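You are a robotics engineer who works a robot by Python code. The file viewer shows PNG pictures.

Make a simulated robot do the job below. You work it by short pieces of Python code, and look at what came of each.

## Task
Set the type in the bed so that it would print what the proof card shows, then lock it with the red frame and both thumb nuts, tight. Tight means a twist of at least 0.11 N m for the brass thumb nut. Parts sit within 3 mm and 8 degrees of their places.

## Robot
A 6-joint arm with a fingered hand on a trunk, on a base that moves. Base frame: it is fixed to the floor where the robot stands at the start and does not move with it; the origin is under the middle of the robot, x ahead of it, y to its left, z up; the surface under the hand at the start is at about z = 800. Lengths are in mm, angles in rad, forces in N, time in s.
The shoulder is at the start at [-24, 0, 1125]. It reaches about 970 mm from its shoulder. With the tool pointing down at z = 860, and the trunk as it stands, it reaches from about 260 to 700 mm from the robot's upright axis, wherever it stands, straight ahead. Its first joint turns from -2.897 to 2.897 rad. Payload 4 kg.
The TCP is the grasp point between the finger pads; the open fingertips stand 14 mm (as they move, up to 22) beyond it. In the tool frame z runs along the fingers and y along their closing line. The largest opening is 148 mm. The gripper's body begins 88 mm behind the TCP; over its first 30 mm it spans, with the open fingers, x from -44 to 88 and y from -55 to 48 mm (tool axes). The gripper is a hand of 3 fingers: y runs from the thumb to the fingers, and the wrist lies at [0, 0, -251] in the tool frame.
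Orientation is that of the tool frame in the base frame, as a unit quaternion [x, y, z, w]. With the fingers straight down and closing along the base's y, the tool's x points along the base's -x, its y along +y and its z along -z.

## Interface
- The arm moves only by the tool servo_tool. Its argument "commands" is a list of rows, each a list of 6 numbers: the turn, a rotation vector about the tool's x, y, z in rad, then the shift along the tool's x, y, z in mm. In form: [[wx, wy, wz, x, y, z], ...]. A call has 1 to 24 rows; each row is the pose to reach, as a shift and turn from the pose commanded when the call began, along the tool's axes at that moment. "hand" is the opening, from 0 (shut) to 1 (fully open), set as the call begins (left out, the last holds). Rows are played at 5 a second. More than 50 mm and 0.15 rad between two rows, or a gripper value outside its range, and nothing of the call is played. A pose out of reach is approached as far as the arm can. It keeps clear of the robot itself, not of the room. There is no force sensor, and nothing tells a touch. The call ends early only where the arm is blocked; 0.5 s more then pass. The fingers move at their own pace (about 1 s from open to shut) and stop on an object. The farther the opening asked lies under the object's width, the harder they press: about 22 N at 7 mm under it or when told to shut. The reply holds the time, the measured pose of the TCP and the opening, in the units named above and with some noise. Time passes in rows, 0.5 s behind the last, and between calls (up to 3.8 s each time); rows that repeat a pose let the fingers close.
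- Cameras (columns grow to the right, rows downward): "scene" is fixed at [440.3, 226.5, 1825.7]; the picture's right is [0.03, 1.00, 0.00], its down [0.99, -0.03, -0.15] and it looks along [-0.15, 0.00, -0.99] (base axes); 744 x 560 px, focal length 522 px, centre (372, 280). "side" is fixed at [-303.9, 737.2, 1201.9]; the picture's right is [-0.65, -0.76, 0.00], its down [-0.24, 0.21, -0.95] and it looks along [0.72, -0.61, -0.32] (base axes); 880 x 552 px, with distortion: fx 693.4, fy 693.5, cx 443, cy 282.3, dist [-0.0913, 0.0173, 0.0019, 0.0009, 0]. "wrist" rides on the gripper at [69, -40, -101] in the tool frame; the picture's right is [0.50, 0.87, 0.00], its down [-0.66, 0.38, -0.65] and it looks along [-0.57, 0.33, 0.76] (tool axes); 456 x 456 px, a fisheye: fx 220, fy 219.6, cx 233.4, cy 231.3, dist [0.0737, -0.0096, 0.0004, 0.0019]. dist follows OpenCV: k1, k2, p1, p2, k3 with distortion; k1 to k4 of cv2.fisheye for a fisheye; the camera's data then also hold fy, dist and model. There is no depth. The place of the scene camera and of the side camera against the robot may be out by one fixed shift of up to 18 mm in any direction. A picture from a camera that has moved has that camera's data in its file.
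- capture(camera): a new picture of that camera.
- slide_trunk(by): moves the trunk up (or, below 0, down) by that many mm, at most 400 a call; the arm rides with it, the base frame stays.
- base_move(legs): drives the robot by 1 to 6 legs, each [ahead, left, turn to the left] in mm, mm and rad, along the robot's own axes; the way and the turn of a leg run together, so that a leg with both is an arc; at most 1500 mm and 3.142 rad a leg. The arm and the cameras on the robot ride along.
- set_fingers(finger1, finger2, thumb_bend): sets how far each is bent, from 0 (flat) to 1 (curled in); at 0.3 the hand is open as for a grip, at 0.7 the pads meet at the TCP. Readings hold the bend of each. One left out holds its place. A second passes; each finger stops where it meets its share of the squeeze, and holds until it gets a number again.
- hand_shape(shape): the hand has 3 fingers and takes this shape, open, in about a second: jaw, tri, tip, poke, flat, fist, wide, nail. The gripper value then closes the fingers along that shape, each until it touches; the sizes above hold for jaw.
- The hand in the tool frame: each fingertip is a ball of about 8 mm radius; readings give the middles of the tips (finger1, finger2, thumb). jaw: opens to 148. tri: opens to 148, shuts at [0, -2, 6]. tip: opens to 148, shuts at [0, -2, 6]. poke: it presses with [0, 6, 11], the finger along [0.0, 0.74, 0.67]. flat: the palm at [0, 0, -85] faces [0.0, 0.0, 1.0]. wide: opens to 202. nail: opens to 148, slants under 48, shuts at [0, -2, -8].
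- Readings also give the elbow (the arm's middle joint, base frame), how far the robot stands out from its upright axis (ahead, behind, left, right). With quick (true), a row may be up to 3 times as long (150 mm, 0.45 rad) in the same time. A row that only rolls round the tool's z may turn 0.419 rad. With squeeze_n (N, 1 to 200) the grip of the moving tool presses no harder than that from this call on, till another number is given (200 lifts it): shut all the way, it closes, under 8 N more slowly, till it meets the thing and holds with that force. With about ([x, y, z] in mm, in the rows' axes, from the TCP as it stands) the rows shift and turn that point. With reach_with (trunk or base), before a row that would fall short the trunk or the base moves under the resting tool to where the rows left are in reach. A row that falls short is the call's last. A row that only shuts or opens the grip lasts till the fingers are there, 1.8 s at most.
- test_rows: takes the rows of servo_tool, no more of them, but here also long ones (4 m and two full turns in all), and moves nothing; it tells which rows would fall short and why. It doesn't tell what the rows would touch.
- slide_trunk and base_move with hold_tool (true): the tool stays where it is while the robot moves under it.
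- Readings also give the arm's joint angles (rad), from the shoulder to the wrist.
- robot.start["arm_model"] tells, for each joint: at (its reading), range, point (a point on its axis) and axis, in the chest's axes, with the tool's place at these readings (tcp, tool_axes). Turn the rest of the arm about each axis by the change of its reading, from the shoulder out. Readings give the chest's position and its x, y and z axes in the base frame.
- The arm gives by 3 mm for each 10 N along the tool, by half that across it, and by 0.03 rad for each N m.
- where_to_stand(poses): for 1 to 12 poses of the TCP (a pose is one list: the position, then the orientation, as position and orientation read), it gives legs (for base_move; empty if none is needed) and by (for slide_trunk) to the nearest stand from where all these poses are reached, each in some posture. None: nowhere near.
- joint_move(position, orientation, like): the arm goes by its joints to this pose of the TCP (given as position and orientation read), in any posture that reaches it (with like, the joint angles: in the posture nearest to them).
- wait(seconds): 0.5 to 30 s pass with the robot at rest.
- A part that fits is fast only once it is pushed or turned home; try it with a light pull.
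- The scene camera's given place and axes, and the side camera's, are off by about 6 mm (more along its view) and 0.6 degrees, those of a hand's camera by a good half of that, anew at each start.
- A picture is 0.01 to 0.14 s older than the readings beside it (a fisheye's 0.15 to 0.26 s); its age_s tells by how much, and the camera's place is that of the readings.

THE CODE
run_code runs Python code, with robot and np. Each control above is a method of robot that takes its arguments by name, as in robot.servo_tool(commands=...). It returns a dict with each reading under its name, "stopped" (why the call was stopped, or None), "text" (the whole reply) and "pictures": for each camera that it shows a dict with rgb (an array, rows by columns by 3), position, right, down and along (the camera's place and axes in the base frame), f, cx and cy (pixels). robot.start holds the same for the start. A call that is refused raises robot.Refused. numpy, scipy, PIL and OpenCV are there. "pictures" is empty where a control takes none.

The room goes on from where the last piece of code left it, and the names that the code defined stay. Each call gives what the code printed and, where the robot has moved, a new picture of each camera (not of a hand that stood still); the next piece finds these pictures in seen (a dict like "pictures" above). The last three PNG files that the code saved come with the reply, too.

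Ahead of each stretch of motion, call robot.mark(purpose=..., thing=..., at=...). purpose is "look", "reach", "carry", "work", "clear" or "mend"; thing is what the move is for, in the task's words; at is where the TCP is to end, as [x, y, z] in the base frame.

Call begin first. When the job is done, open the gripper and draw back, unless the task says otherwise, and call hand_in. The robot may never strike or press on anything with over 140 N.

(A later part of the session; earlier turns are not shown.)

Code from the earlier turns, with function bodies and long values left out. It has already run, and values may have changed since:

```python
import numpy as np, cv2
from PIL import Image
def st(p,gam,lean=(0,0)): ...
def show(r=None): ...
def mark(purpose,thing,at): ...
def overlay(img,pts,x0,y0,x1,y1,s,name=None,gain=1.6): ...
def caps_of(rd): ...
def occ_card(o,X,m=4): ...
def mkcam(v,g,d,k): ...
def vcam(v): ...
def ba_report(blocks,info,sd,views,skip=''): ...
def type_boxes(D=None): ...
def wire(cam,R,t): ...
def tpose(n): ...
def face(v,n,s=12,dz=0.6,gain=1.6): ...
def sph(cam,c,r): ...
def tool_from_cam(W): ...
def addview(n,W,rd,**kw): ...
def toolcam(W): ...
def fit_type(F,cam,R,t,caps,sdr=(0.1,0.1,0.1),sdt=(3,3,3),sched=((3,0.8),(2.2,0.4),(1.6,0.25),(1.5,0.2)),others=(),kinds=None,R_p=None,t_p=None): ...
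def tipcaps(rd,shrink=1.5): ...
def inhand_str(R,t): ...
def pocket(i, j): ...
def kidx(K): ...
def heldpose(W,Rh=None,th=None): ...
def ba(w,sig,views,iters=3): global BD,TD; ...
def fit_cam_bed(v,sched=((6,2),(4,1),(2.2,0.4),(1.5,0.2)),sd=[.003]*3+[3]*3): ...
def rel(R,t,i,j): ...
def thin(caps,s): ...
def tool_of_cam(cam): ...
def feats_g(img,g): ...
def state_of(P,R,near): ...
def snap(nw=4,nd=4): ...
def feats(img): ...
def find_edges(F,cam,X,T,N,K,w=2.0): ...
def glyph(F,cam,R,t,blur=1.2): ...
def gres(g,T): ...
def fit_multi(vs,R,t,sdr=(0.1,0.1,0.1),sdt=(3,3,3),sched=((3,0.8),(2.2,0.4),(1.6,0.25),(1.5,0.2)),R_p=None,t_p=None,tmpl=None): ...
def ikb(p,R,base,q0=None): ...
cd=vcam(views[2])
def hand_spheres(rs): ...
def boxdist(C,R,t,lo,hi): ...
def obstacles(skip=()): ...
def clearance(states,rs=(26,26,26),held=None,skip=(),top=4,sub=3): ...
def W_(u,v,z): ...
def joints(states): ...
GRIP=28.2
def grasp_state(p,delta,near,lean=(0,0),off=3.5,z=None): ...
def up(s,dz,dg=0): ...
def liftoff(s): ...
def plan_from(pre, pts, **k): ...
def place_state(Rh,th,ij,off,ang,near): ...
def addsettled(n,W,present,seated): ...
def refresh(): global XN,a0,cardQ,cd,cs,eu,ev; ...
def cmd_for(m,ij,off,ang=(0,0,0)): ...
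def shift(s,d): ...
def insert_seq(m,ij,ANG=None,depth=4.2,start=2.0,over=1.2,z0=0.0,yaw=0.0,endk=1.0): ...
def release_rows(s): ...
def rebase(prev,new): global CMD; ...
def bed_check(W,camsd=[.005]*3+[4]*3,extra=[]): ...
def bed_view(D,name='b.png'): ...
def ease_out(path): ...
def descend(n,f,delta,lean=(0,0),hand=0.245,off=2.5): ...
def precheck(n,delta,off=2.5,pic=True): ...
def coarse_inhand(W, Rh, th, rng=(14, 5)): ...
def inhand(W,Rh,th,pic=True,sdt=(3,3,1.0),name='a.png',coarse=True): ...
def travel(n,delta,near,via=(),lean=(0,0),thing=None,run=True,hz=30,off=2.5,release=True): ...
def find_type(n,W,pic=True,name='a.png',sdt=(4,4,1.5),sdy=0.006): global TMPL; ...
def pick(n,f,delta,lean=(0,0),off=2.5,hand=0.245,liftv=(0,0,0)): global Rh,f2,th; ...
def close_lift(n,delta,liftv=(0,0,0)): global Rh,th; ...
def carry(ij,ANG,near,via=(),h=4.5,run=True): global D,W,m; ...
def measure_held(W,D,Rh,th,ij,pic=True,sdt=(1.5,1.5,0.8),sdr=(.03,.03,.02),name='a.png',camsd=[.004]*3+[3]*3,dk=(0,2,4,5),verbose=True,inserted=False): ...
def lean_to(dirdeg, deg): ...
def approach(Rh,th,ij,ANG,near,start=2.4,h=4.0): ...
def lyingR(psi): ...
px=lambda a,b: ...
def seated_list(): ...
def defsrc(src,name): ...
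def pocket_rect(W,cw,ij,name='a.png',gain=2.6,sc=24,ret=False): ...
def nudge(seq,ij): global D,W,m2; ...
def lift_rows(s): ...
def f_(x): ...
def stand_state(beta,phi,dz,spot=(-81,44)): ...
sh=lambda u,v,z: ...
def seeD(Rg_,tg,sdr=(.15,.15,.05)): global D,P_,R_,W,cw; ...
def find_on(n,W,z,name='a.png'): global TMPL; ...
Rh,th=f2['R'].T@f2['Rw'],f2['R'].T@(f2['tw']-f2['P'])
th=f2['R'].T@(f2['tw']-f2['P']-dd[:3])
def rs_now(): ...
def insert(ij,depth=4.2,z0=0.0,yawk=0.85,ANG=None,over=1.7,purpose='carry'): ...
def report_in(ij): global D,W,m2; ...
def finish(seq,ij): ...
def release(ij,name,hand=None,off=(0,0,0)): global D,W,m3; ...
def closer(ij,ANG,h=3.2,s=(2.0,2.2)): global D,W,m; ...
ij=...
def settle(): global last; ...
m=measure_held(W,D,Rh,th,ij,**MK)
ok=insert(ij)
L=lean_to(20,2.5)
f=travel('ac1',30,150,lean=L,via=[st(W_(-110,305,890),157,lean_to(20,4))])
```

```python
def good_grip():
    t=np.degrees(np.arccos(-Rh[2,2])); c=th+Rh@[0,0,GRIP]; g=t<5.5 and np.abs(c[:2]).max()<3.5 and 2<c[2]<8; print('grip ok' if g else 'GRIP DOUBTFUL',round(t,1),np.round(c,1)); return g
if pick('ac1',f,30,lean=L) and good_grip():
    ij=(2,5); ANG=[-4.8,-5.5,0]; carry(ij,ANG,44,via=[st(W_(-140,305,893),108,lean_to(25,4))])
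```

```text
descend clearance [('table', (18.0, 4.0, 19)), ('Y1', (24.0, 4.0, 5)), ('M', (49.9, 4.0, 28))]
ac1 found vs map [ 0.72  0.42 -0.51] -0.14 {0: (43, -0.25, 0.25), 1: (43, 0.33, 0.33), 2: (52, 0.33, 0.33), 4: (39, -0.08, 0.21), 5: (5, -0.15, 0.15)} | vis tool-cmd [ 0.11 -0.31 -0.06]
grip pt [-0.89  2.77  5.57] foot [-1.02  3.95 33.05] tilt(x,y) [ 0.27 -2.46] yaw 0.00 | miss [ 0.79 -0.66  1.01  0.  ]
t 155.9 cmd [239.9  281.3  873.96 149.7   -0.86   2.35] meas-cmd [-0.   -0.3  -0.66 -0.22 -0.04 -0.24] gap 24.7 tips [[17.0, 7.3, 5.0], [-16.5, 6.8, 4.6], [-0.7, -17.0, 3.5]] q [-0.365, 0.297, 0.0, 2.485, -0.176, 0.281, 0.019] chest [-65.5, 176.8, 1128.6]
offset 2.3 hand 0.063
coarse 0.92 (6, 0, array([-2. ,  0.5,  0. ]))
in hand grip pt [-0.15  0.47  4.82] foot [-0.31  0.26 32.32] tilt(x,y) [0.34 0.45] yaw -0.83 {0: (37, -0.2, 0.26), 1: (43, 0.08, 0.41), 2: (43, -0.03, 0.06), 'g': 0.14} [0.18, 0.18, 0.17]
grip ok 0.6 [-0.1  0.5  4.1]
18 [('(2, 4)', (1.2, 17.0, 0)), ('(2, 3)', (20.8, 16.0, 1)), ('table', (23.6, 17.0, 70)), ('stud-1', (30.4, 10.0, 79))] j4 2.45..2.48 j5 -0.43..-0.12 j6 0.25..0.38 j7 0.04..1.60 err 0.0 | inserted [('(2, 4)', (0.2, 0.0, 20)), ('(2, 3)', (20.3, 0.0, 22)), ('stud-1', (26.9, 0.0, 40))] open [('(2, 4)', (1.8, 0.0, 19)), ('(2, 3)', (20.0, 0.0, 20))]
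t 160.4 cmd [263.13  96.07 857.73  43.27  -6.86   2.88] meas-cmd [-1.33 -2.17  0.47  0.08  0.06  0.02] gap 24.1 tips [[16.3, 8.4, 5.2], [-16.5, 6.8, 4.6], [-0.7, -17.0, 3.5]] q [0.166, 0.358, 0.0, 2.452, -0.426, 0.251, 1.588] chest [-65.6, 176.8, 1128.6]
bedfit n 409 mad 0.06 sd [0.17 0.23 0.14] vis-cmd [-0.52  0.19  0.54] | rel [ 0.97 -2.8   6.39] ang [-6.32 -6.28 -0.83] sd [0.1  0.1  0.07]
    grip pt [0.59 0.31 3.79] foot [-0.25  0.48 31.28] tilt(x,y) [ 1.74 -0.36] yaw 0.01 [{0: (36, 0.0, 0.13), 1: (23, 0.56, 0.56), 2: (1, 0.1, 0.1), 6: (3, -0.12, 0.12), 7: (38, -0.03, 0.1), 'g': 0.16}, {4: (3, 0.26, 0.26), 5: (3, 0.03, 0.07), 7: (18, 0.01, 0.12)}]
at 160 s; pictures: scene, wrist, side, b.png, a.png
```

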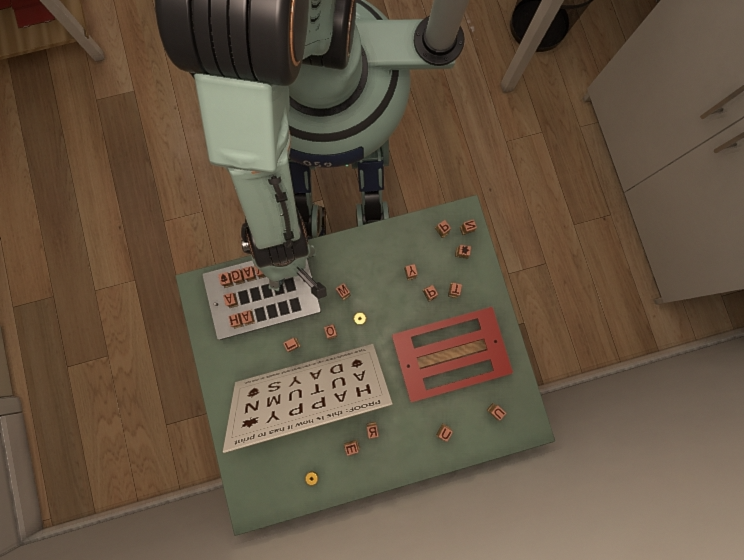

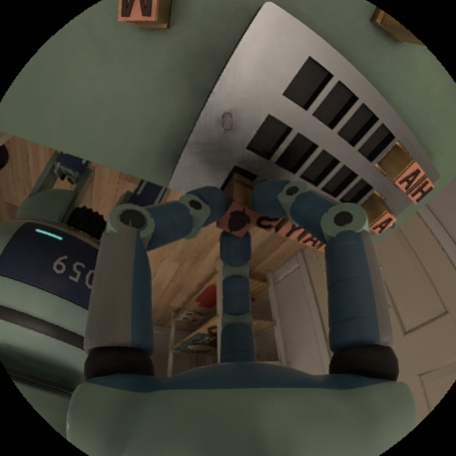

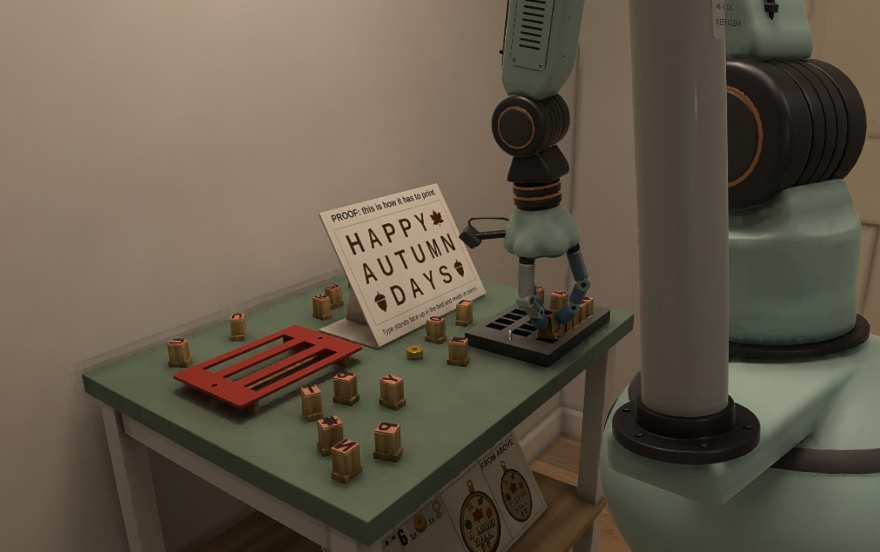

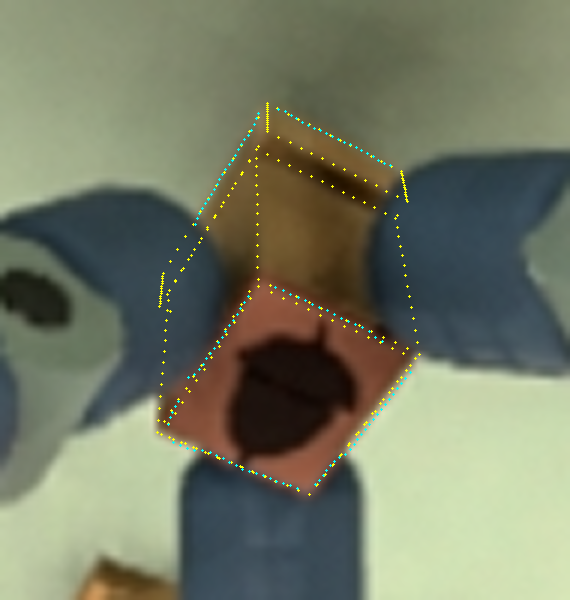

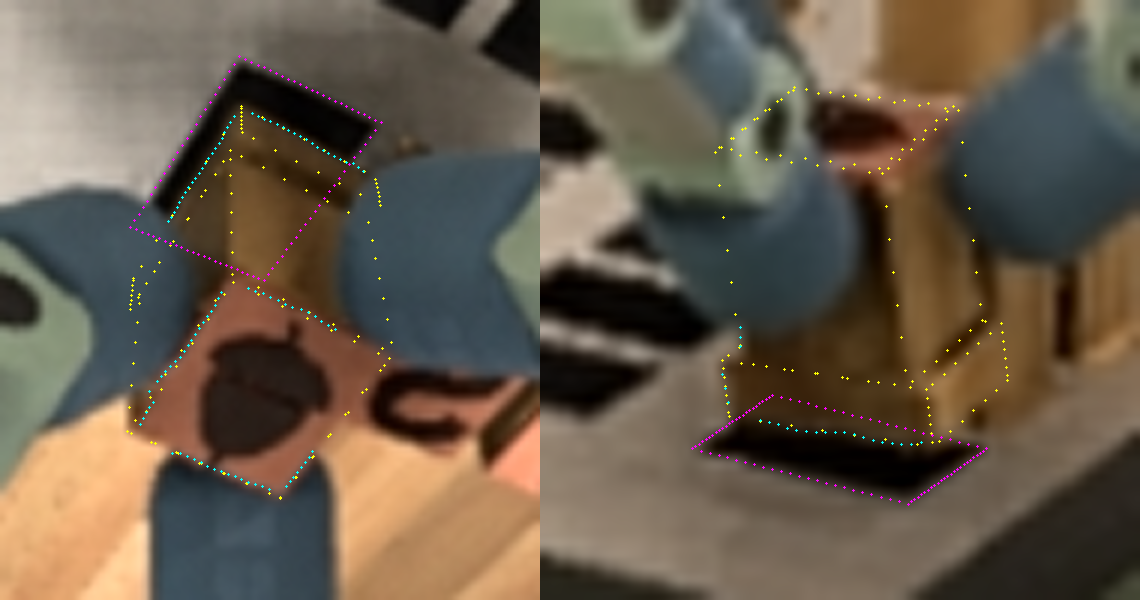

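```python
ok=insert(ij,over=1.4)
if ok: release(ij,'ac',off=(0.8,-0.5,0))
```

```text
j4 2.44..2.45 j5 -0.48..-0.46 j6 0.23..0.24 j7 1.61..1.65 err 0.0
t 162.7 cmd [265.69  97.88 847.14  43.98  -6.87   2.84] meas-cmd [-0.99  0.12  0.06 -0.06  0.07 -0.09] gap 25.3 tips [[16.9, 9.3, 5.3], [-16.0, 7.9, 4.0], [-0.7, -17.0, 3.5]] q [0.157, 0.396, 0.0, 2.442, -0.48, 0.227, 1.642] chest [-65.6, 176.8, 1128.6]
bedfit n 349 mad 0.06 sd [0.17 0.24 0.14] vis-cmd [-0.17  0.41  0.24] | rel [-0.3   0.42 -4.24] ang [-6.45 -6.04  0.3 ] sd [0.65 0.53 0.48]
    grip pt [0.5  0.41 3.55] foot [-0.4   0.48 31.04] tilt(x,y) [ 1.88 -0.14] yaw -0.65 [{0: (38, -0.13, 0.21), 1: (21, 0.29, 0.3), 'g': 0.16}, {4: (3, 0.02, 0.07)}]
depth 4.2 rigid-hand estimate [-0.3  0.6 -4.5] arm pushed up by -0.3 slip [-0.1 -0.  -0.2]
t 164.0 cmd [265.4   96.98 847.14  43.98  -6.87   2.84] meas-cmd [-0.5  -0.58  0.76 -0.06  0.07 -0.09] gap 31.5 tips [[21.2, 11.9, 5.9], [-20.9, 11.6, 6.4], [0.2, -23.7, 5.2]] q [0.161, 0.396, 0.0, 2.442, -0.48, 0.225, 1.639] chest [-65.6, 176.8, 1128.6]
bedfit n 339 mad 0.06 sd [0.17 0.25 0.15] vis-cmd [-0.02  0.15  0.32] | rel [ 1.13  0.   -7.99] ang [-1.17 -1.2   1.27] sd [0.83 1.   0.78]
    grip pt [-1.71  2.69  7.5 ] foot [-0.1   0.45 34.86] tilt(x,y) [-3.35  4.68] yaw -1.37 [{0: (43, -0.07, 0.14), 1: (16, 0.21, 0.61), 'g': 0.16}, {}]
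seated [ 1.13  0.   -7.99] finger gap across [26.1, 25.1, 25.3]
at 164 s; pictures: scene, wrist, side, b.png, c.png
```

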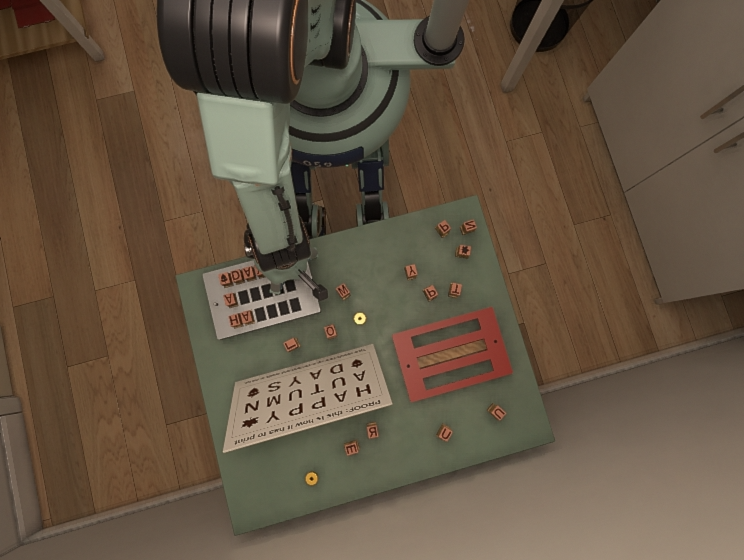

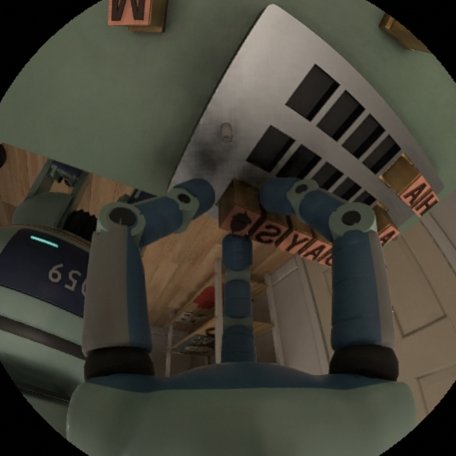

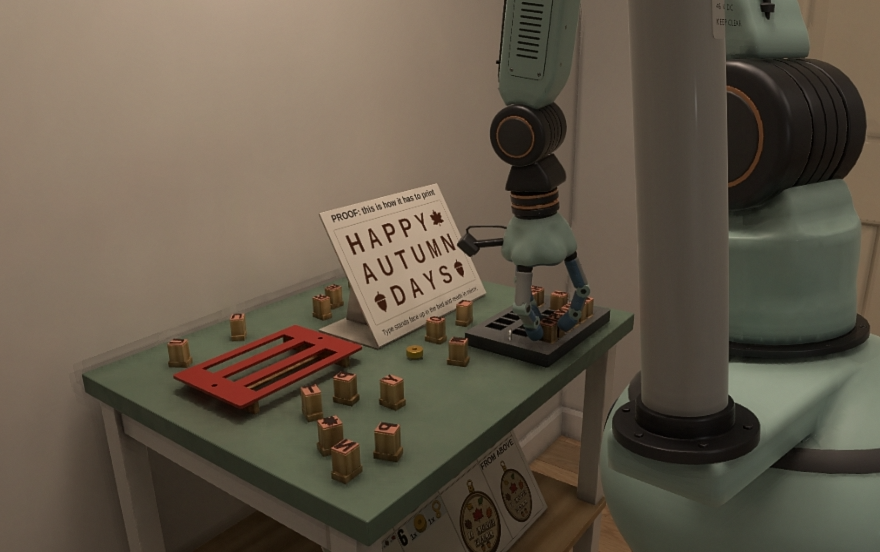

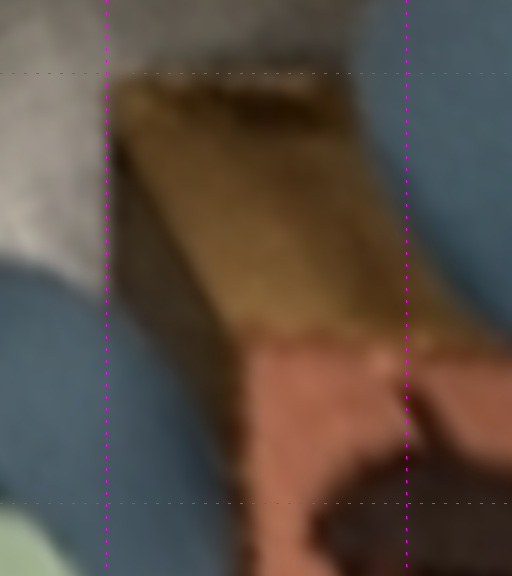

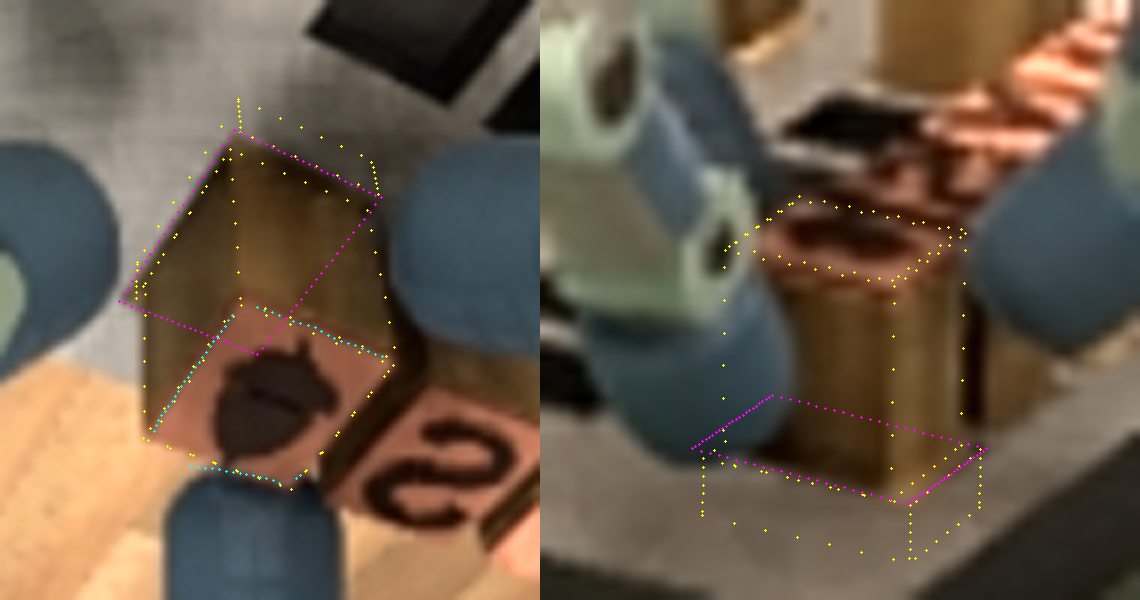

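```python
GRIP=30.4; THING='type U'; L=(0,0)
travel('U1',30,76,lean=L,via=[st(W_(-200,420,895),58)],run=False)
Rh0=np.array([[0,-1,0],[-1,0,0],[0,0,-1.]]); print(Rh)
for A in ([-2.5,-6.5,0],[2.5,-6.5,0]):
  for ij_ in ((1,1),):
    for th0 in (np.array([0,0.4,31.6]),np.array([0,0.4,33.8])):
        Rn=np.round(Rh); fin=place_state(Rn,th0,ij_,[0,0,-3.6],A,44); print(A,th0[2],clearance([fin],(18.3,18,16.5),skip=['bed'],top=4),clearance([fin],(24.7,)*3,skip=['bed'],top=4))
```

```text
U1 gamma 76 18 [('(2, 5)', (15.8, 0.0, 19)), ('(2, 4)', (16.1, 0.0, 19)), ('U1', (21.0, 16.0, 0)), ('(2, 3)', (27.4, 0.0, 19))] j4 1.05..2.46 j5 -0.43..-0.02 j6 0.25..1.03 j7 1.14..1.59 err 0.0 | grasp [('frame', (33.6, 1.0, 43)), ('wall', (42.9, 0.0, 11)), ('U2', (55.5, 1.0, 26))]
[[ 0.01  1.    0.01]
 [ 1.   -0.01  0.01]
 [ 0.01  0.01 -1.  ]]
[-2.5, -6.5, 0] 31.6 [('(0, 1)', (-3.5, 0.0, 3)), ('(0, 0)', (-2.3, 0.0, 3)), ('(2, 1)', (0.2, 0.0, 22)), ('(1, 0)', (0.9, 0.0, 19))] [('(0, 1)', (-5.2, 0.0, 2)), ('(0, 0)', (-5.0, 0.0, 2)), ('(2, 1)', (-2.0, 0.0, 21)), ('(2, 0)', (-1.8, 0.0, 21))]
[-2.5, -6.5, 0] 33.8 [('(0, 1)', (-1.8, 0.0, 3)), ('(0, 0)', (-0.7, 0.0, 3)), ('(1, 0)', (1.1, 0.0, 19)), ('(2, 1)', (1.8, 0.0, 22))] [('(0, 1)', (-3.8, 0.0, 1)), ('(0, 0)', (-3.4, 0.0, 2)), ('(2, 1)', (-0.5, 0.0, 20)), ('(2, 0)', (-0.1, 0.0, 21))]
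[2.5, -6.5, 0] 31.6 [('(2, 1)', (-3.4, 0.0, 22)), ('(2, 0)', (-2.2, 0.0, 23)), ('(0, 1)', (0.1, 0.0, 3)), ('(0, 0)', (0.8, 0.0, 4))] [('(2, 1)', (-5.2, 0.0, 21)), ('(2, 0)', (-5.0, 0.0, 21)), ('(0, 1)', (-2.0, 0.0, 2)), ('(0, 0)', (-1.8, 0.0, 2))]
[2.5, -6.5, 0] 33.8 [('(2, 1)', (-1.7, 0.0, 22)), ('(2, 0)', (-0.6, 0.0, 22)), ('(1, 0)', (1.1, 0.0, 0)), ('(0, 1)', (1.7, 0.0, 3))] [('(2, 1)', (-3.8, 0.0, 20)), ('(2, 0)', (-3.4, 0.0, 21)), ('(0, 1)', (-0.5, 0.0, 1)), ('(0, 0)', (-0.1, 0.0, 2))]
at 164 s; pictures: none, as the robot has not moved
```

```python
f=travel('U1',30,76,lean=L,via=[st(W_(-200,420,895),58)],hz=28)
```

```text
U1 gamma 76 18 [('(2, 5)', (15.8, 0.0, 19)), ('(2, 4)', (16.1, 0.0, 19)), ('U1', (19.2, 16.0, 0)), ('(2, 3)', (27.4, 0.0, 19))] j4 1.05..2.46 j5 -0.43..-0.02 j6 0.25..1.03 j7 1.14..1.59 err 0.0 | grasp [('frame', (33.6, 1.0, 43)), ('wall', (42.9, 0.0, 11)), ('U2', (55.5, 1.0, 26))]
t 167.8 cmd [547.77 488.02 864.92  75.83   0.     0.  ] meas-cmd [ 0.63 -1.22  2.28 -0.29  0.    0.  ] gap 31.7 tips [[21.2, 11.9, 5.9], [-20.9, 11.6, 6.4], [0.2, -23.7, 5.2]] q [-0.49, 0.963, 0.0, 1.047, -0.075, 1.012, 1.3] chest [-65.6, 176.9, 1128.6]
U1 found vs map [ 2.12 -0.34 -0.08] -0.31 {0: (43, -0.31, 0.31), 1: (43, -0.06, 0.15), 2: (52, 0.23, 0.31), 4: (60, -0.03, 0.21), 5: (10, 0.01, 0.05)} | vis tool-cmd [ 0.88 -0.88  3.12]
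at 168 s; pictures: scene, wrist, side, a.png, b.png
```

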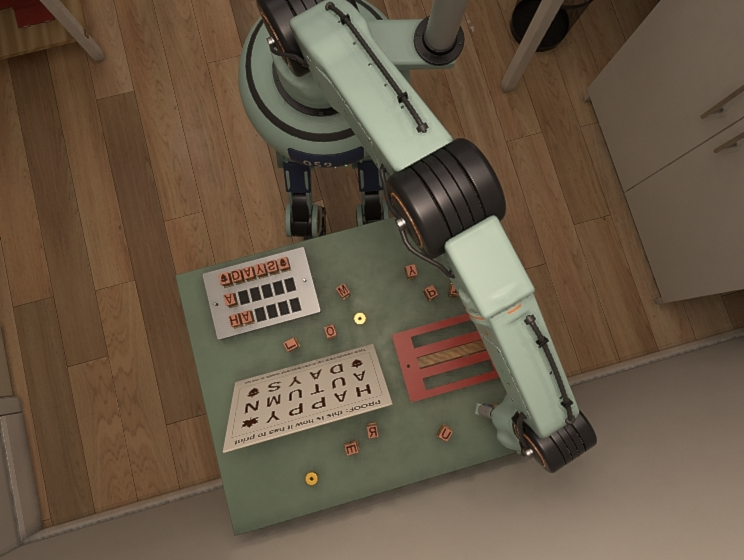

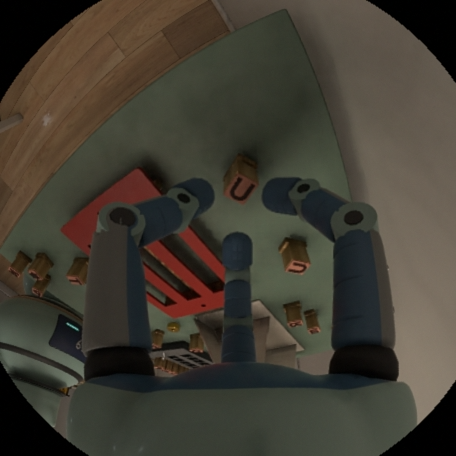

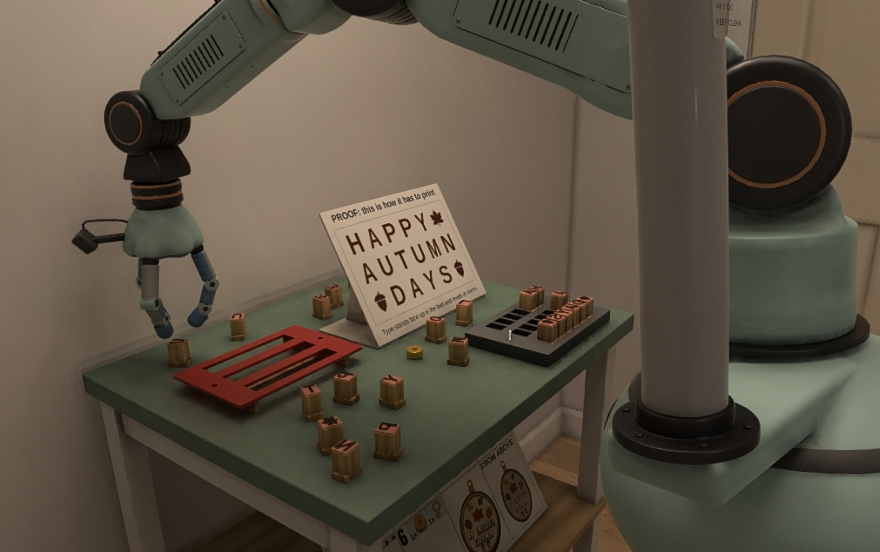

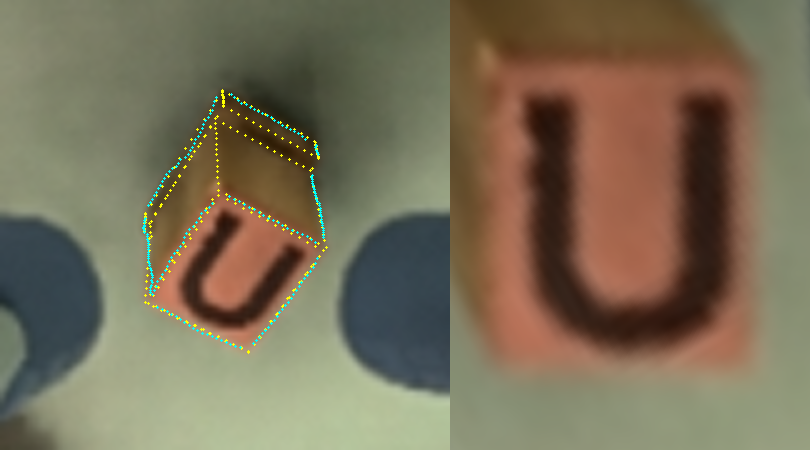

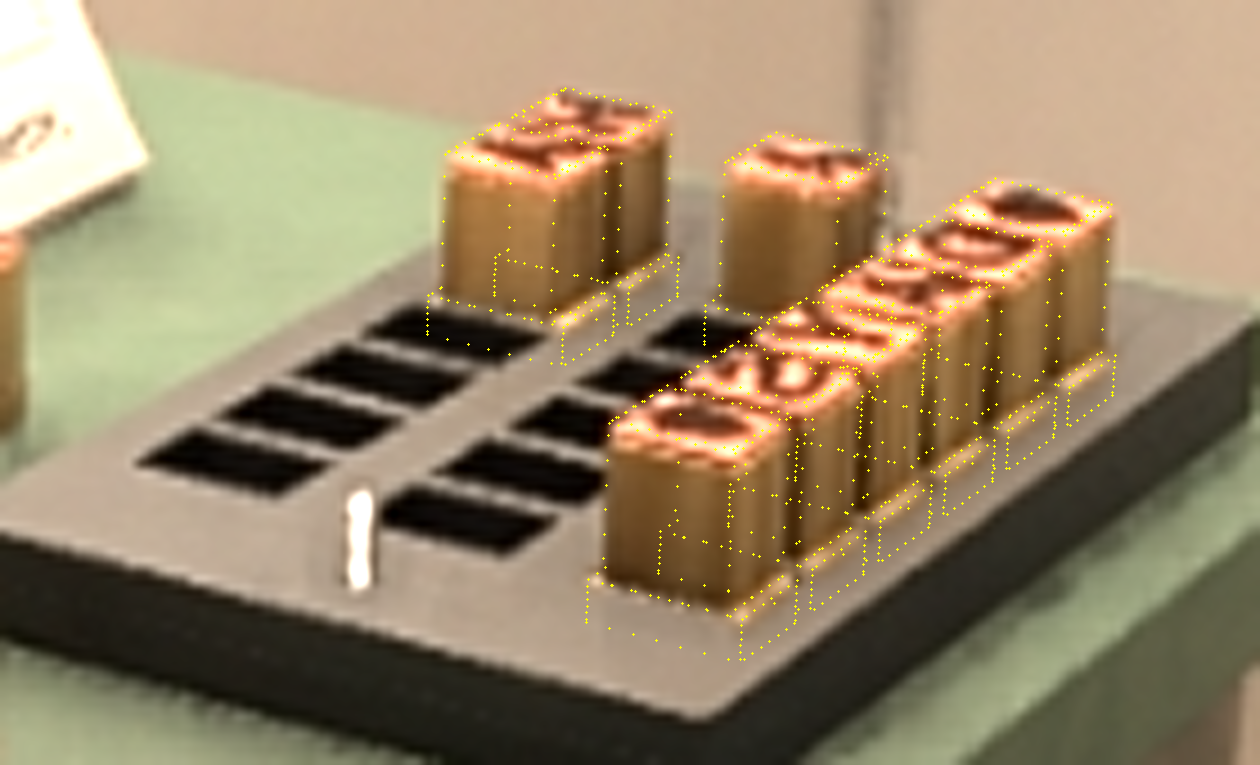

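```python
ok=pick('U1',f,30,lean=L) and good_grip()
ij=(1,1); ANG=[-2.0,-6.5,0]; via=[st(W_(-300,580,897),72),st(W_(-190,420,900),58)]
if ok: carry(ij,ANG,44,via=via,run=False)
```

```text
descend clearance [('table', (19.3, 4.0, 0)), ('frame', (33.4, 4.0, 43)), ('wall', (41.8, 2.0, 11))]
U1 found vs map [ 3.13 -1.08 -0.01] -0.5 {0: (43, -0.11, 0.11), 1: (43, -0.03, 0.16), 2: (52, 0.19, 0.33), 4: (60, -0.03, 0.09), 5: (10, -0.17, 0.17)} | vis tool-cmd [ 2.08 -0.45  1.4 ]
grip pt [-0.95  3.15  7.21] foot [-1.05  3.05 34.71] tilt(x,y) [0.2 0.2] yaw 0.26 | miss [-0.18 -1.16  1.7  -0.26]
t 170.6 cmd [548.91 487.87 874.92  75.6    0.     0.  ] meas-cmd [ 0.59 -1.27  0.48  0.04  0.13 -0.32] gap 18.1 tips [[16.5, 9.1, 6.1], [-15.2, 8.6, 6.0], [0.2, -12.8, 4.9]] q [-0.492, 0.949, 0.0, 1.047, -0.075, 1.025, 1.302] chest [-65.6, 176.8, 1128.6]
offset 2.8 hand 0.057
coarse 0.95 (6, 0, array([-1.,  1.,  0.]))
in hand grip pt [0.72 1.57 6.29] foot [ 0.77  0.83 33.78] tilt(x,y) [-0.1   1.56] yaw -1.67 {0: (18, -0.34, 0.34), 1: (39, -0.03, 0.41), 2: (44, 0.01, 0.06), 'g': 0.17} [0.2, 0.19, 0.2]
grip ok 1.6 [0.7 1.7 3.4]
18 [('(1, 0)', (2.7, 17.0, 0)), ('(2, 1)', (5.9, 17.0, 20)), ('(0, 1)', (7.2, 17.0, 2)), ('(2, 0)', (7.8, 16.7, 21))] j4 1.17..2.28 j5 -0.33..-0.07 j6 0.30..0.97 j7 1.27..1.42 err 0.0 | inserted [('(0, 1)', (-1.2, 0.0, 3)), ('(0, 0)', (0.1, 0.0, 3)), ('(2, 1)', (0.8, 0.0, 22))] open [('(0, 1)', (-3.1, 0.0, 2)), ('(0, 0)', (-2.4, 0.0, 2))]
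at 171 s; pictures: scene, wrist, side, a.png, b.png
```

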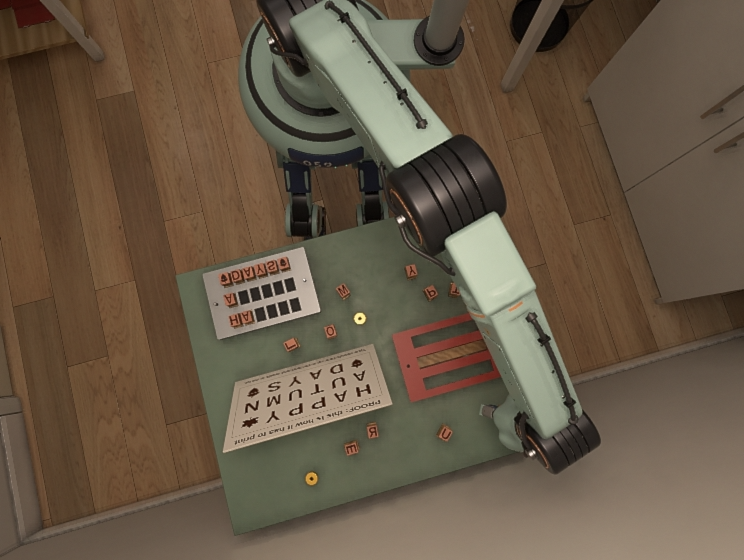

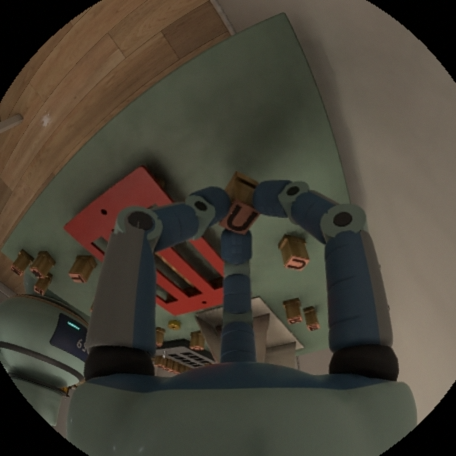

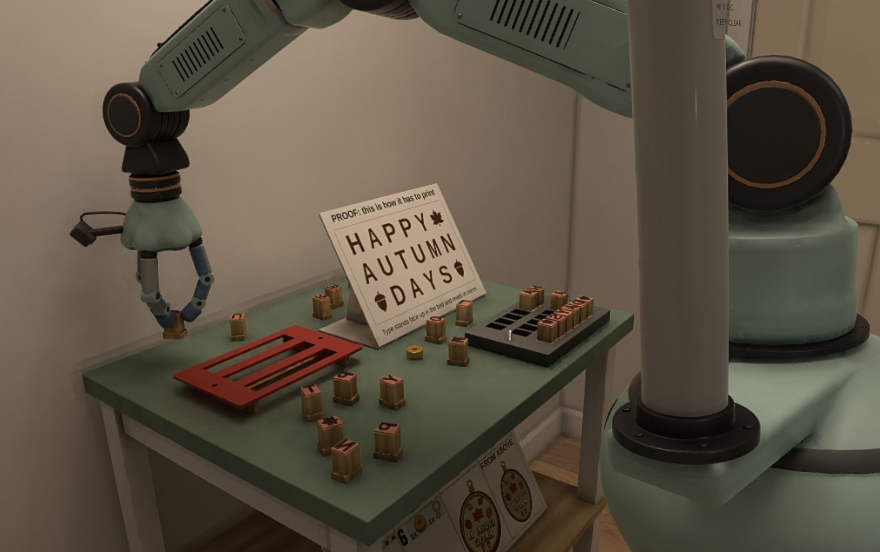

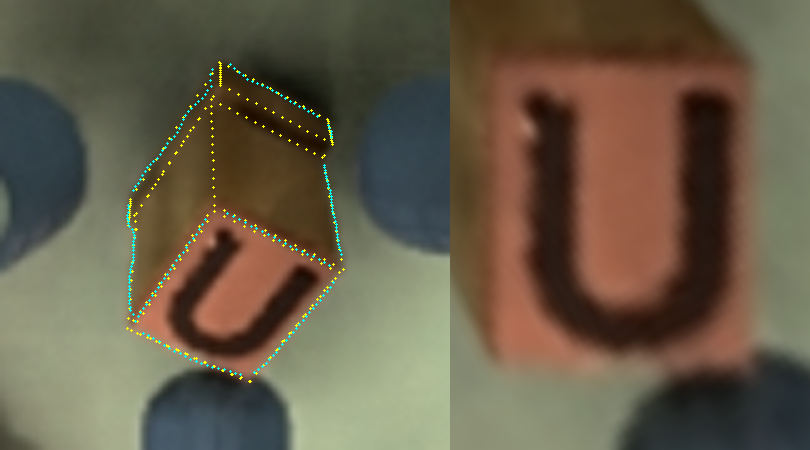

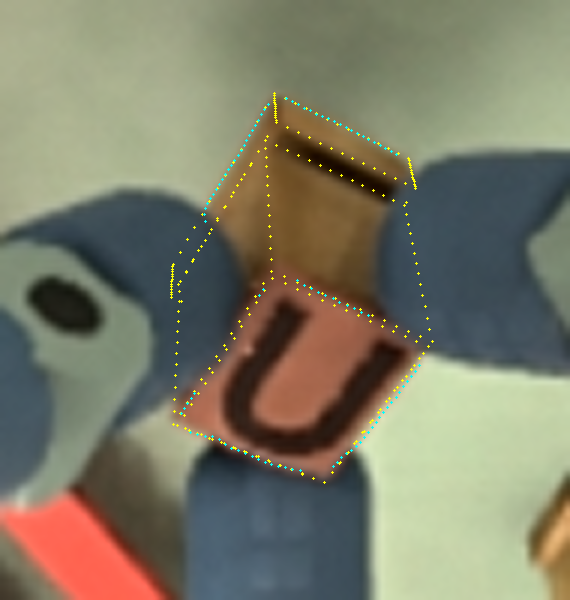

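```python
ANG=[-1.6,-6.3,0]; carry(ij,ANG,44,via=via)
```

```text
18 [('(1, 0)', (2.6, 16.7, 0)), ('(2, 1)', (5.6, 16.7, 20)), ('(0, 1)', (7.4, 17.0, 2)), ('(2, 0)', (7.5, 17.0, 21))] j4 1.17..2.28 j5 -0.32..-0.07 j6 0.29..0.97 j7 1.25..1.42 err 0.0 | inserted [('(0, 1)', (-0.9, 0.0, 3)), ('(0, 0)', (0.3, 0.0, 3)), ('(2, 1)', (0.5, 0.0, 22))] open [('(0, 1)', (-2.9, 0.0, 2)), ('(0, 0)', (-2.2, 0.0, 2))]
t 175.1 cmd [320.93  19.34 859.09  42.41  -8.04  -0.22] meas-cmd [-2.03 -0.44 -0.49 -0.32 -0.23 -0.08] gap 17.8 tips [[16.2, 9.2, 6.2], [-15.2, 8.6, 6.0], [0.2, -12.8, 4.9]] q [0.332, 0.431, 0.0, 2.265, -0.328, 0.283, 1.342] chest [-65.6, 176.8, 1128.6]
bedfit n 406 mad 0.08 sd [0.14 0.21 0.12] vis-cmd [-1.2   1.17  0.04] | rel [ 0.62 -3.29  5.25] ang [-1.89 -6.8  -1.49] sd [0.1  0.11 0.16]
    grip pt [0.9  2.2  6.01] foot [ 0.75  1.54 33.5 ] tilt(x,y) [0.33 1.38] yaw -0.46 [{0: (20, -0.21, 0.21), 2: (1, -0.62, 0.62), 6: (2, -0.26, 0.26), 7: (40, -0.01, 0.03), 'g': 0.17}, {4: (3, 0.28, 0.28), 5: (3, -0.12, 0.12), 7: (4, 0.02, 0.03)}]
at 175 s; pictures: scene, wrist, side, a.png
```

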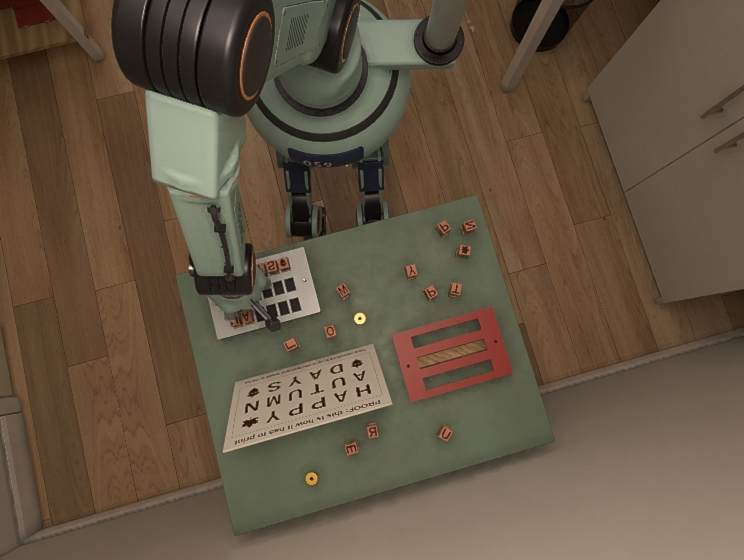

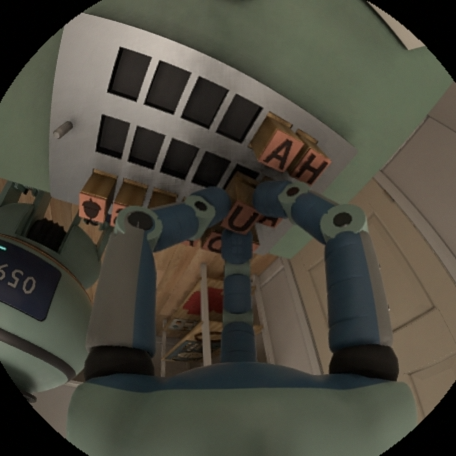

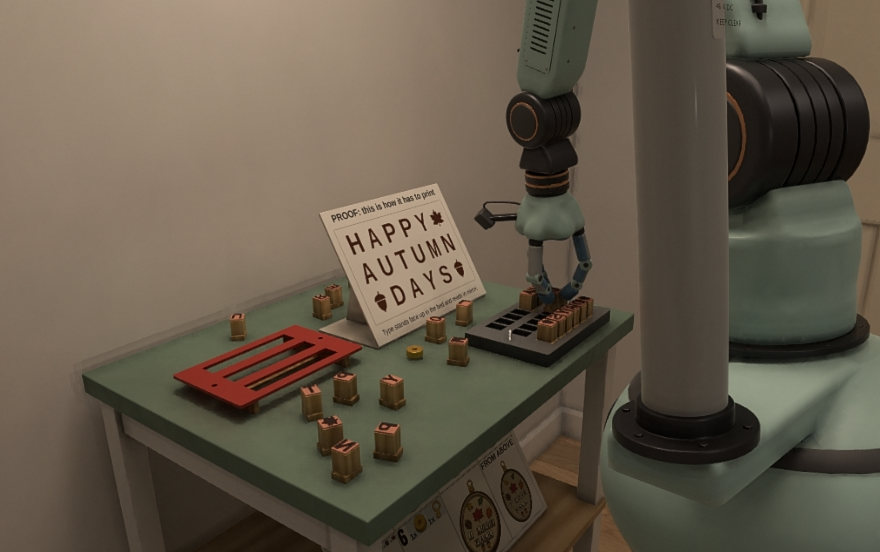

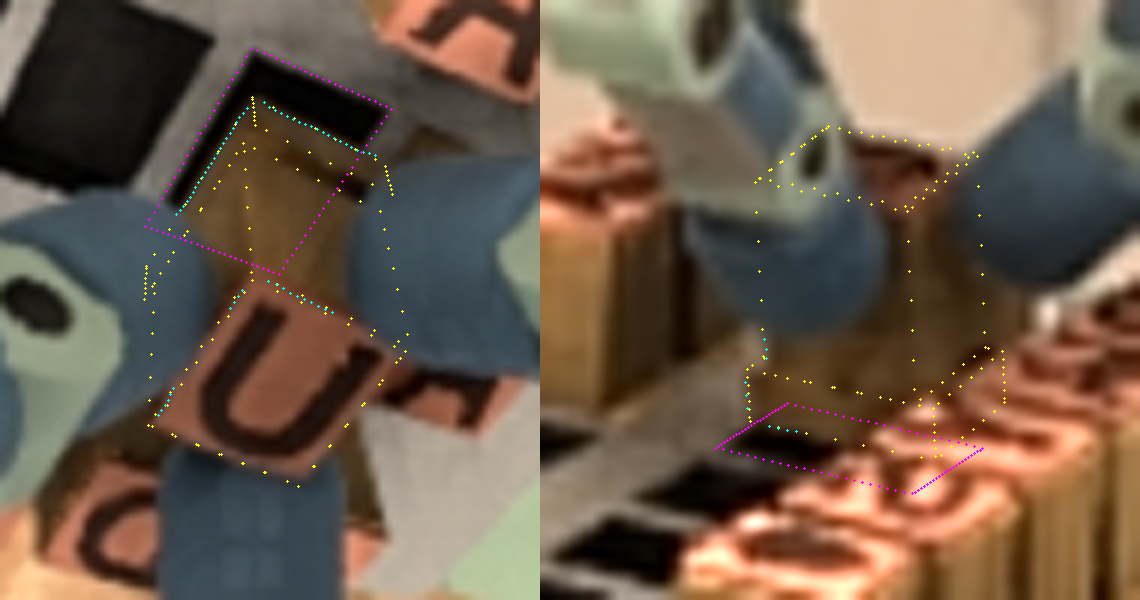

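```python
def insert(ij,depth=4.2,z0=0.0,yawk=0.85,ANG=None,over=1.5,purpose='carry',smax=2.2):
    A=np.r_[m['a'][:2],m['a'][2]*(1-yawk)] if ANG is None else np.array(ANG,float); d=np.array([np.sign(A[1]),-np.sign(A[0]),0]); Z=np.array([0,0,1.])
    s0=-d*np.r_[np.clip(-d[:2]*m['e'][:2],0.7,smax),0]
    seq=[s0+Z*(1.5+z0),0.6*s0+Z*(0.4+z0),Z*(z0-0.2),0.75*over*d+Z*(z0-0.5),over*d+Z*(z0-1.0),0.8*over*d+Z*(z0-2.0),0.4*over*d-Z*(depth-0.8),0.1*over*d-Z*(depth-0.1),0.1*over*d-Z*depth]
    print(joints([cmd_for(m,ij,o,A) for o in seq])); mark(purpose,THING,cmd_for(m,ij,seq[-1],A))
    return finish([(o,A) for o in seq],ij)
ok=insert(ij,depth=3.8,over=1.3,smax=1.6)
```

```text
j4 2.25..2.26 j5 -0.34..-0.32 j6 0.27..0.28 j7 1.32..1.34 err 0.0
t 177.0 cmd [324.    20.9  850.05  43.67  -8.03  -0.32] meas-cmd [-1.   -1.1   0.35 -0.21 -0.22 -0.2 ] gap 18.6 tips [[16.3, 9.3, 5.2], [-15.7, 8.8, 5.2], [-0.5, -13.3, 4.9]] q [0.325, 0.459, 0.0, 2.253, -0.353, 0.267, 1.351] chest [-65.6, 176.8, 1128.6]
bedfit n 378 mad 0.09 sd [0.14 0.19 0.11] vis-cmd [-0.84  1.58  2.23] | rel [ 0.3   0.43 -1.69] ang [ 0.1  -6.91  0.33] sd [0.51 0.45 0.4 ]
    grip pt [-0.23  2.9   6.22] foot [ 0.57  2.26 33.7 ] tilt(x,y) [-1.67  1.33] yaw -0.88 [{0: (29, -0.43, 0.43), 'g': 0.2}, {4: (2, -0.0, 0.05), 5: (1, 0.0, 0.0)}]
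depth 1.7 rigid-hand estimate [-0.4  0.6 -1.6] arm pushed up by 2.2 slip [-0.2  0.7  0.2]
at 177 s; pictures: scene, wrist, side, c.png, b.png
```

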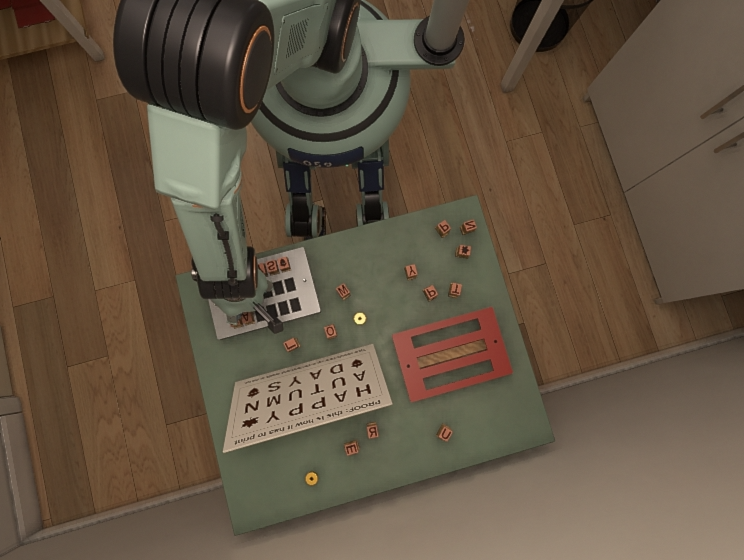

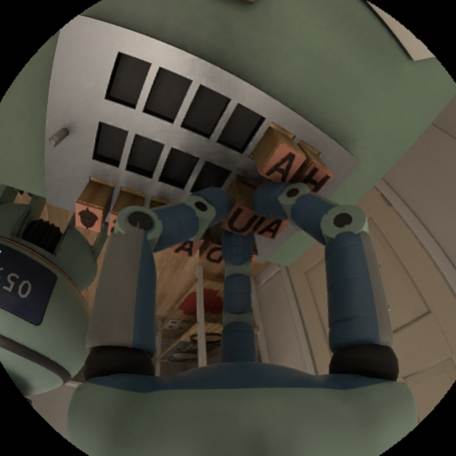

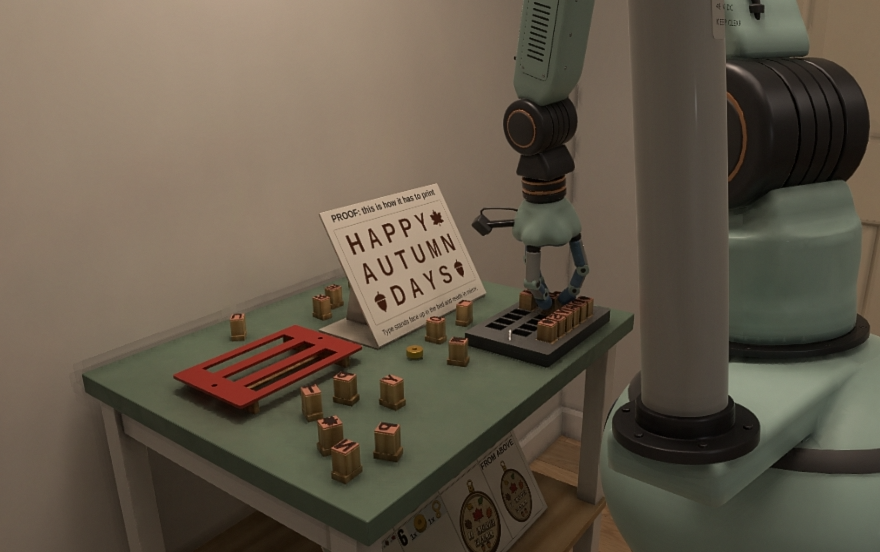

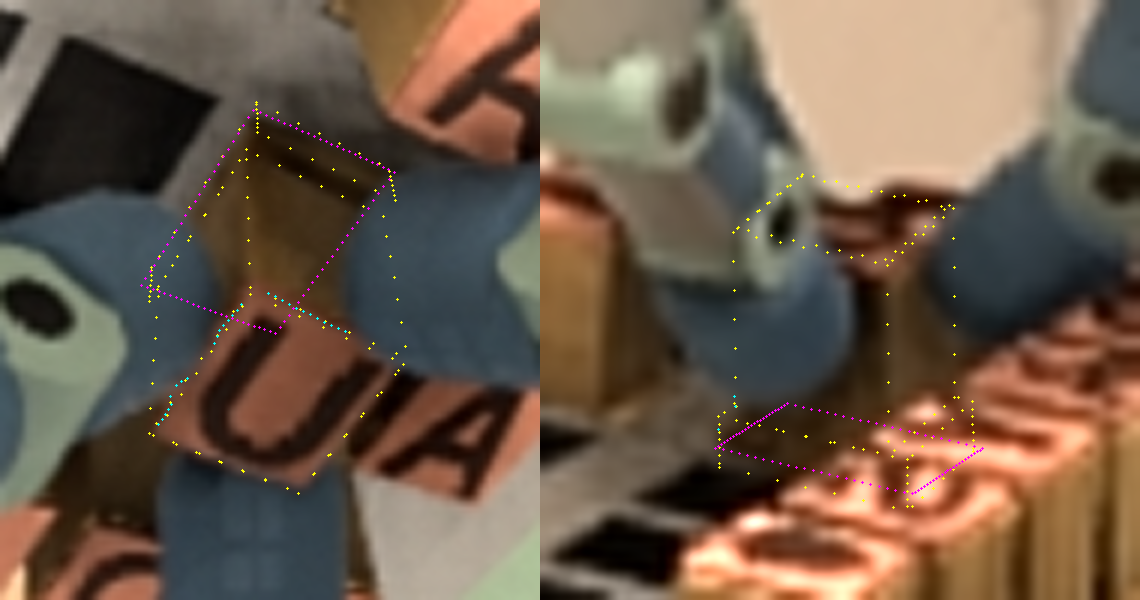

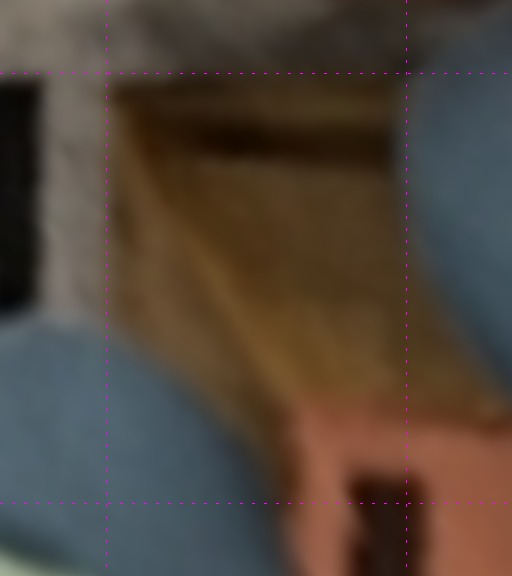

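```python
settle(); show(); report_in(ij)
c=cd.proj(pocket(*ij)+[0,0,12]).astype(int); W,D=snap(10,20)
Image.fromarray(np.hstack([overlay(D['rgb'],[],c[0]-22,c[1]-20,c[0]+22,c[1]+20,18,gain=3),overlay(W['rgb'],[],210,165,270,225,12,gain=3)])).save('a.png')
```

```text
t 177.5 cmd [324.    20.9  850.05  43.67  -8.03  -0.32] meas-cmd [-0.9  -1.2   0.45 -0.21 -0.22 -0.2 ] gap 18.5 tips [[16.3, 9.3, 5.2], [-15.7, 8.8, 5.2], [-0.5, -13.3, 4.9]] q [0.325, 0.459, 0.0, 2.253, -0.351, 0.267, 1.349] chest [-65.8, 176.8, 1128.6]
bedfit n 377 mad 0.08 sd [0.13 0.18 0.1 ] vis-cmd [-0.24  0.73  0.09] | rel [ 0.55  0.65 -3.47] ang [-0.9  -6.11  0.42] sd [0.52 0.47 0.41]
    grip pt [0.07 2.62 5.75] foot [ 0.4   1.65 33.23] tilt(x,y) [-0.69  2.02] yaw -0.99 [{0: (29, -0.13, 0.13), 1: (1, 0.39, 0.39), 'g': 0.18}, {4: (3, -0.04, 0.05)}]
depth 3.5 rigid-hand estimate [ 0.5  1.  -3.8] arm pushed up by 0.0 slip [-0.4  0.1 -0.3]
at 178 s; pictures: scene, wrist, side, c.png, b.png, a.png
```

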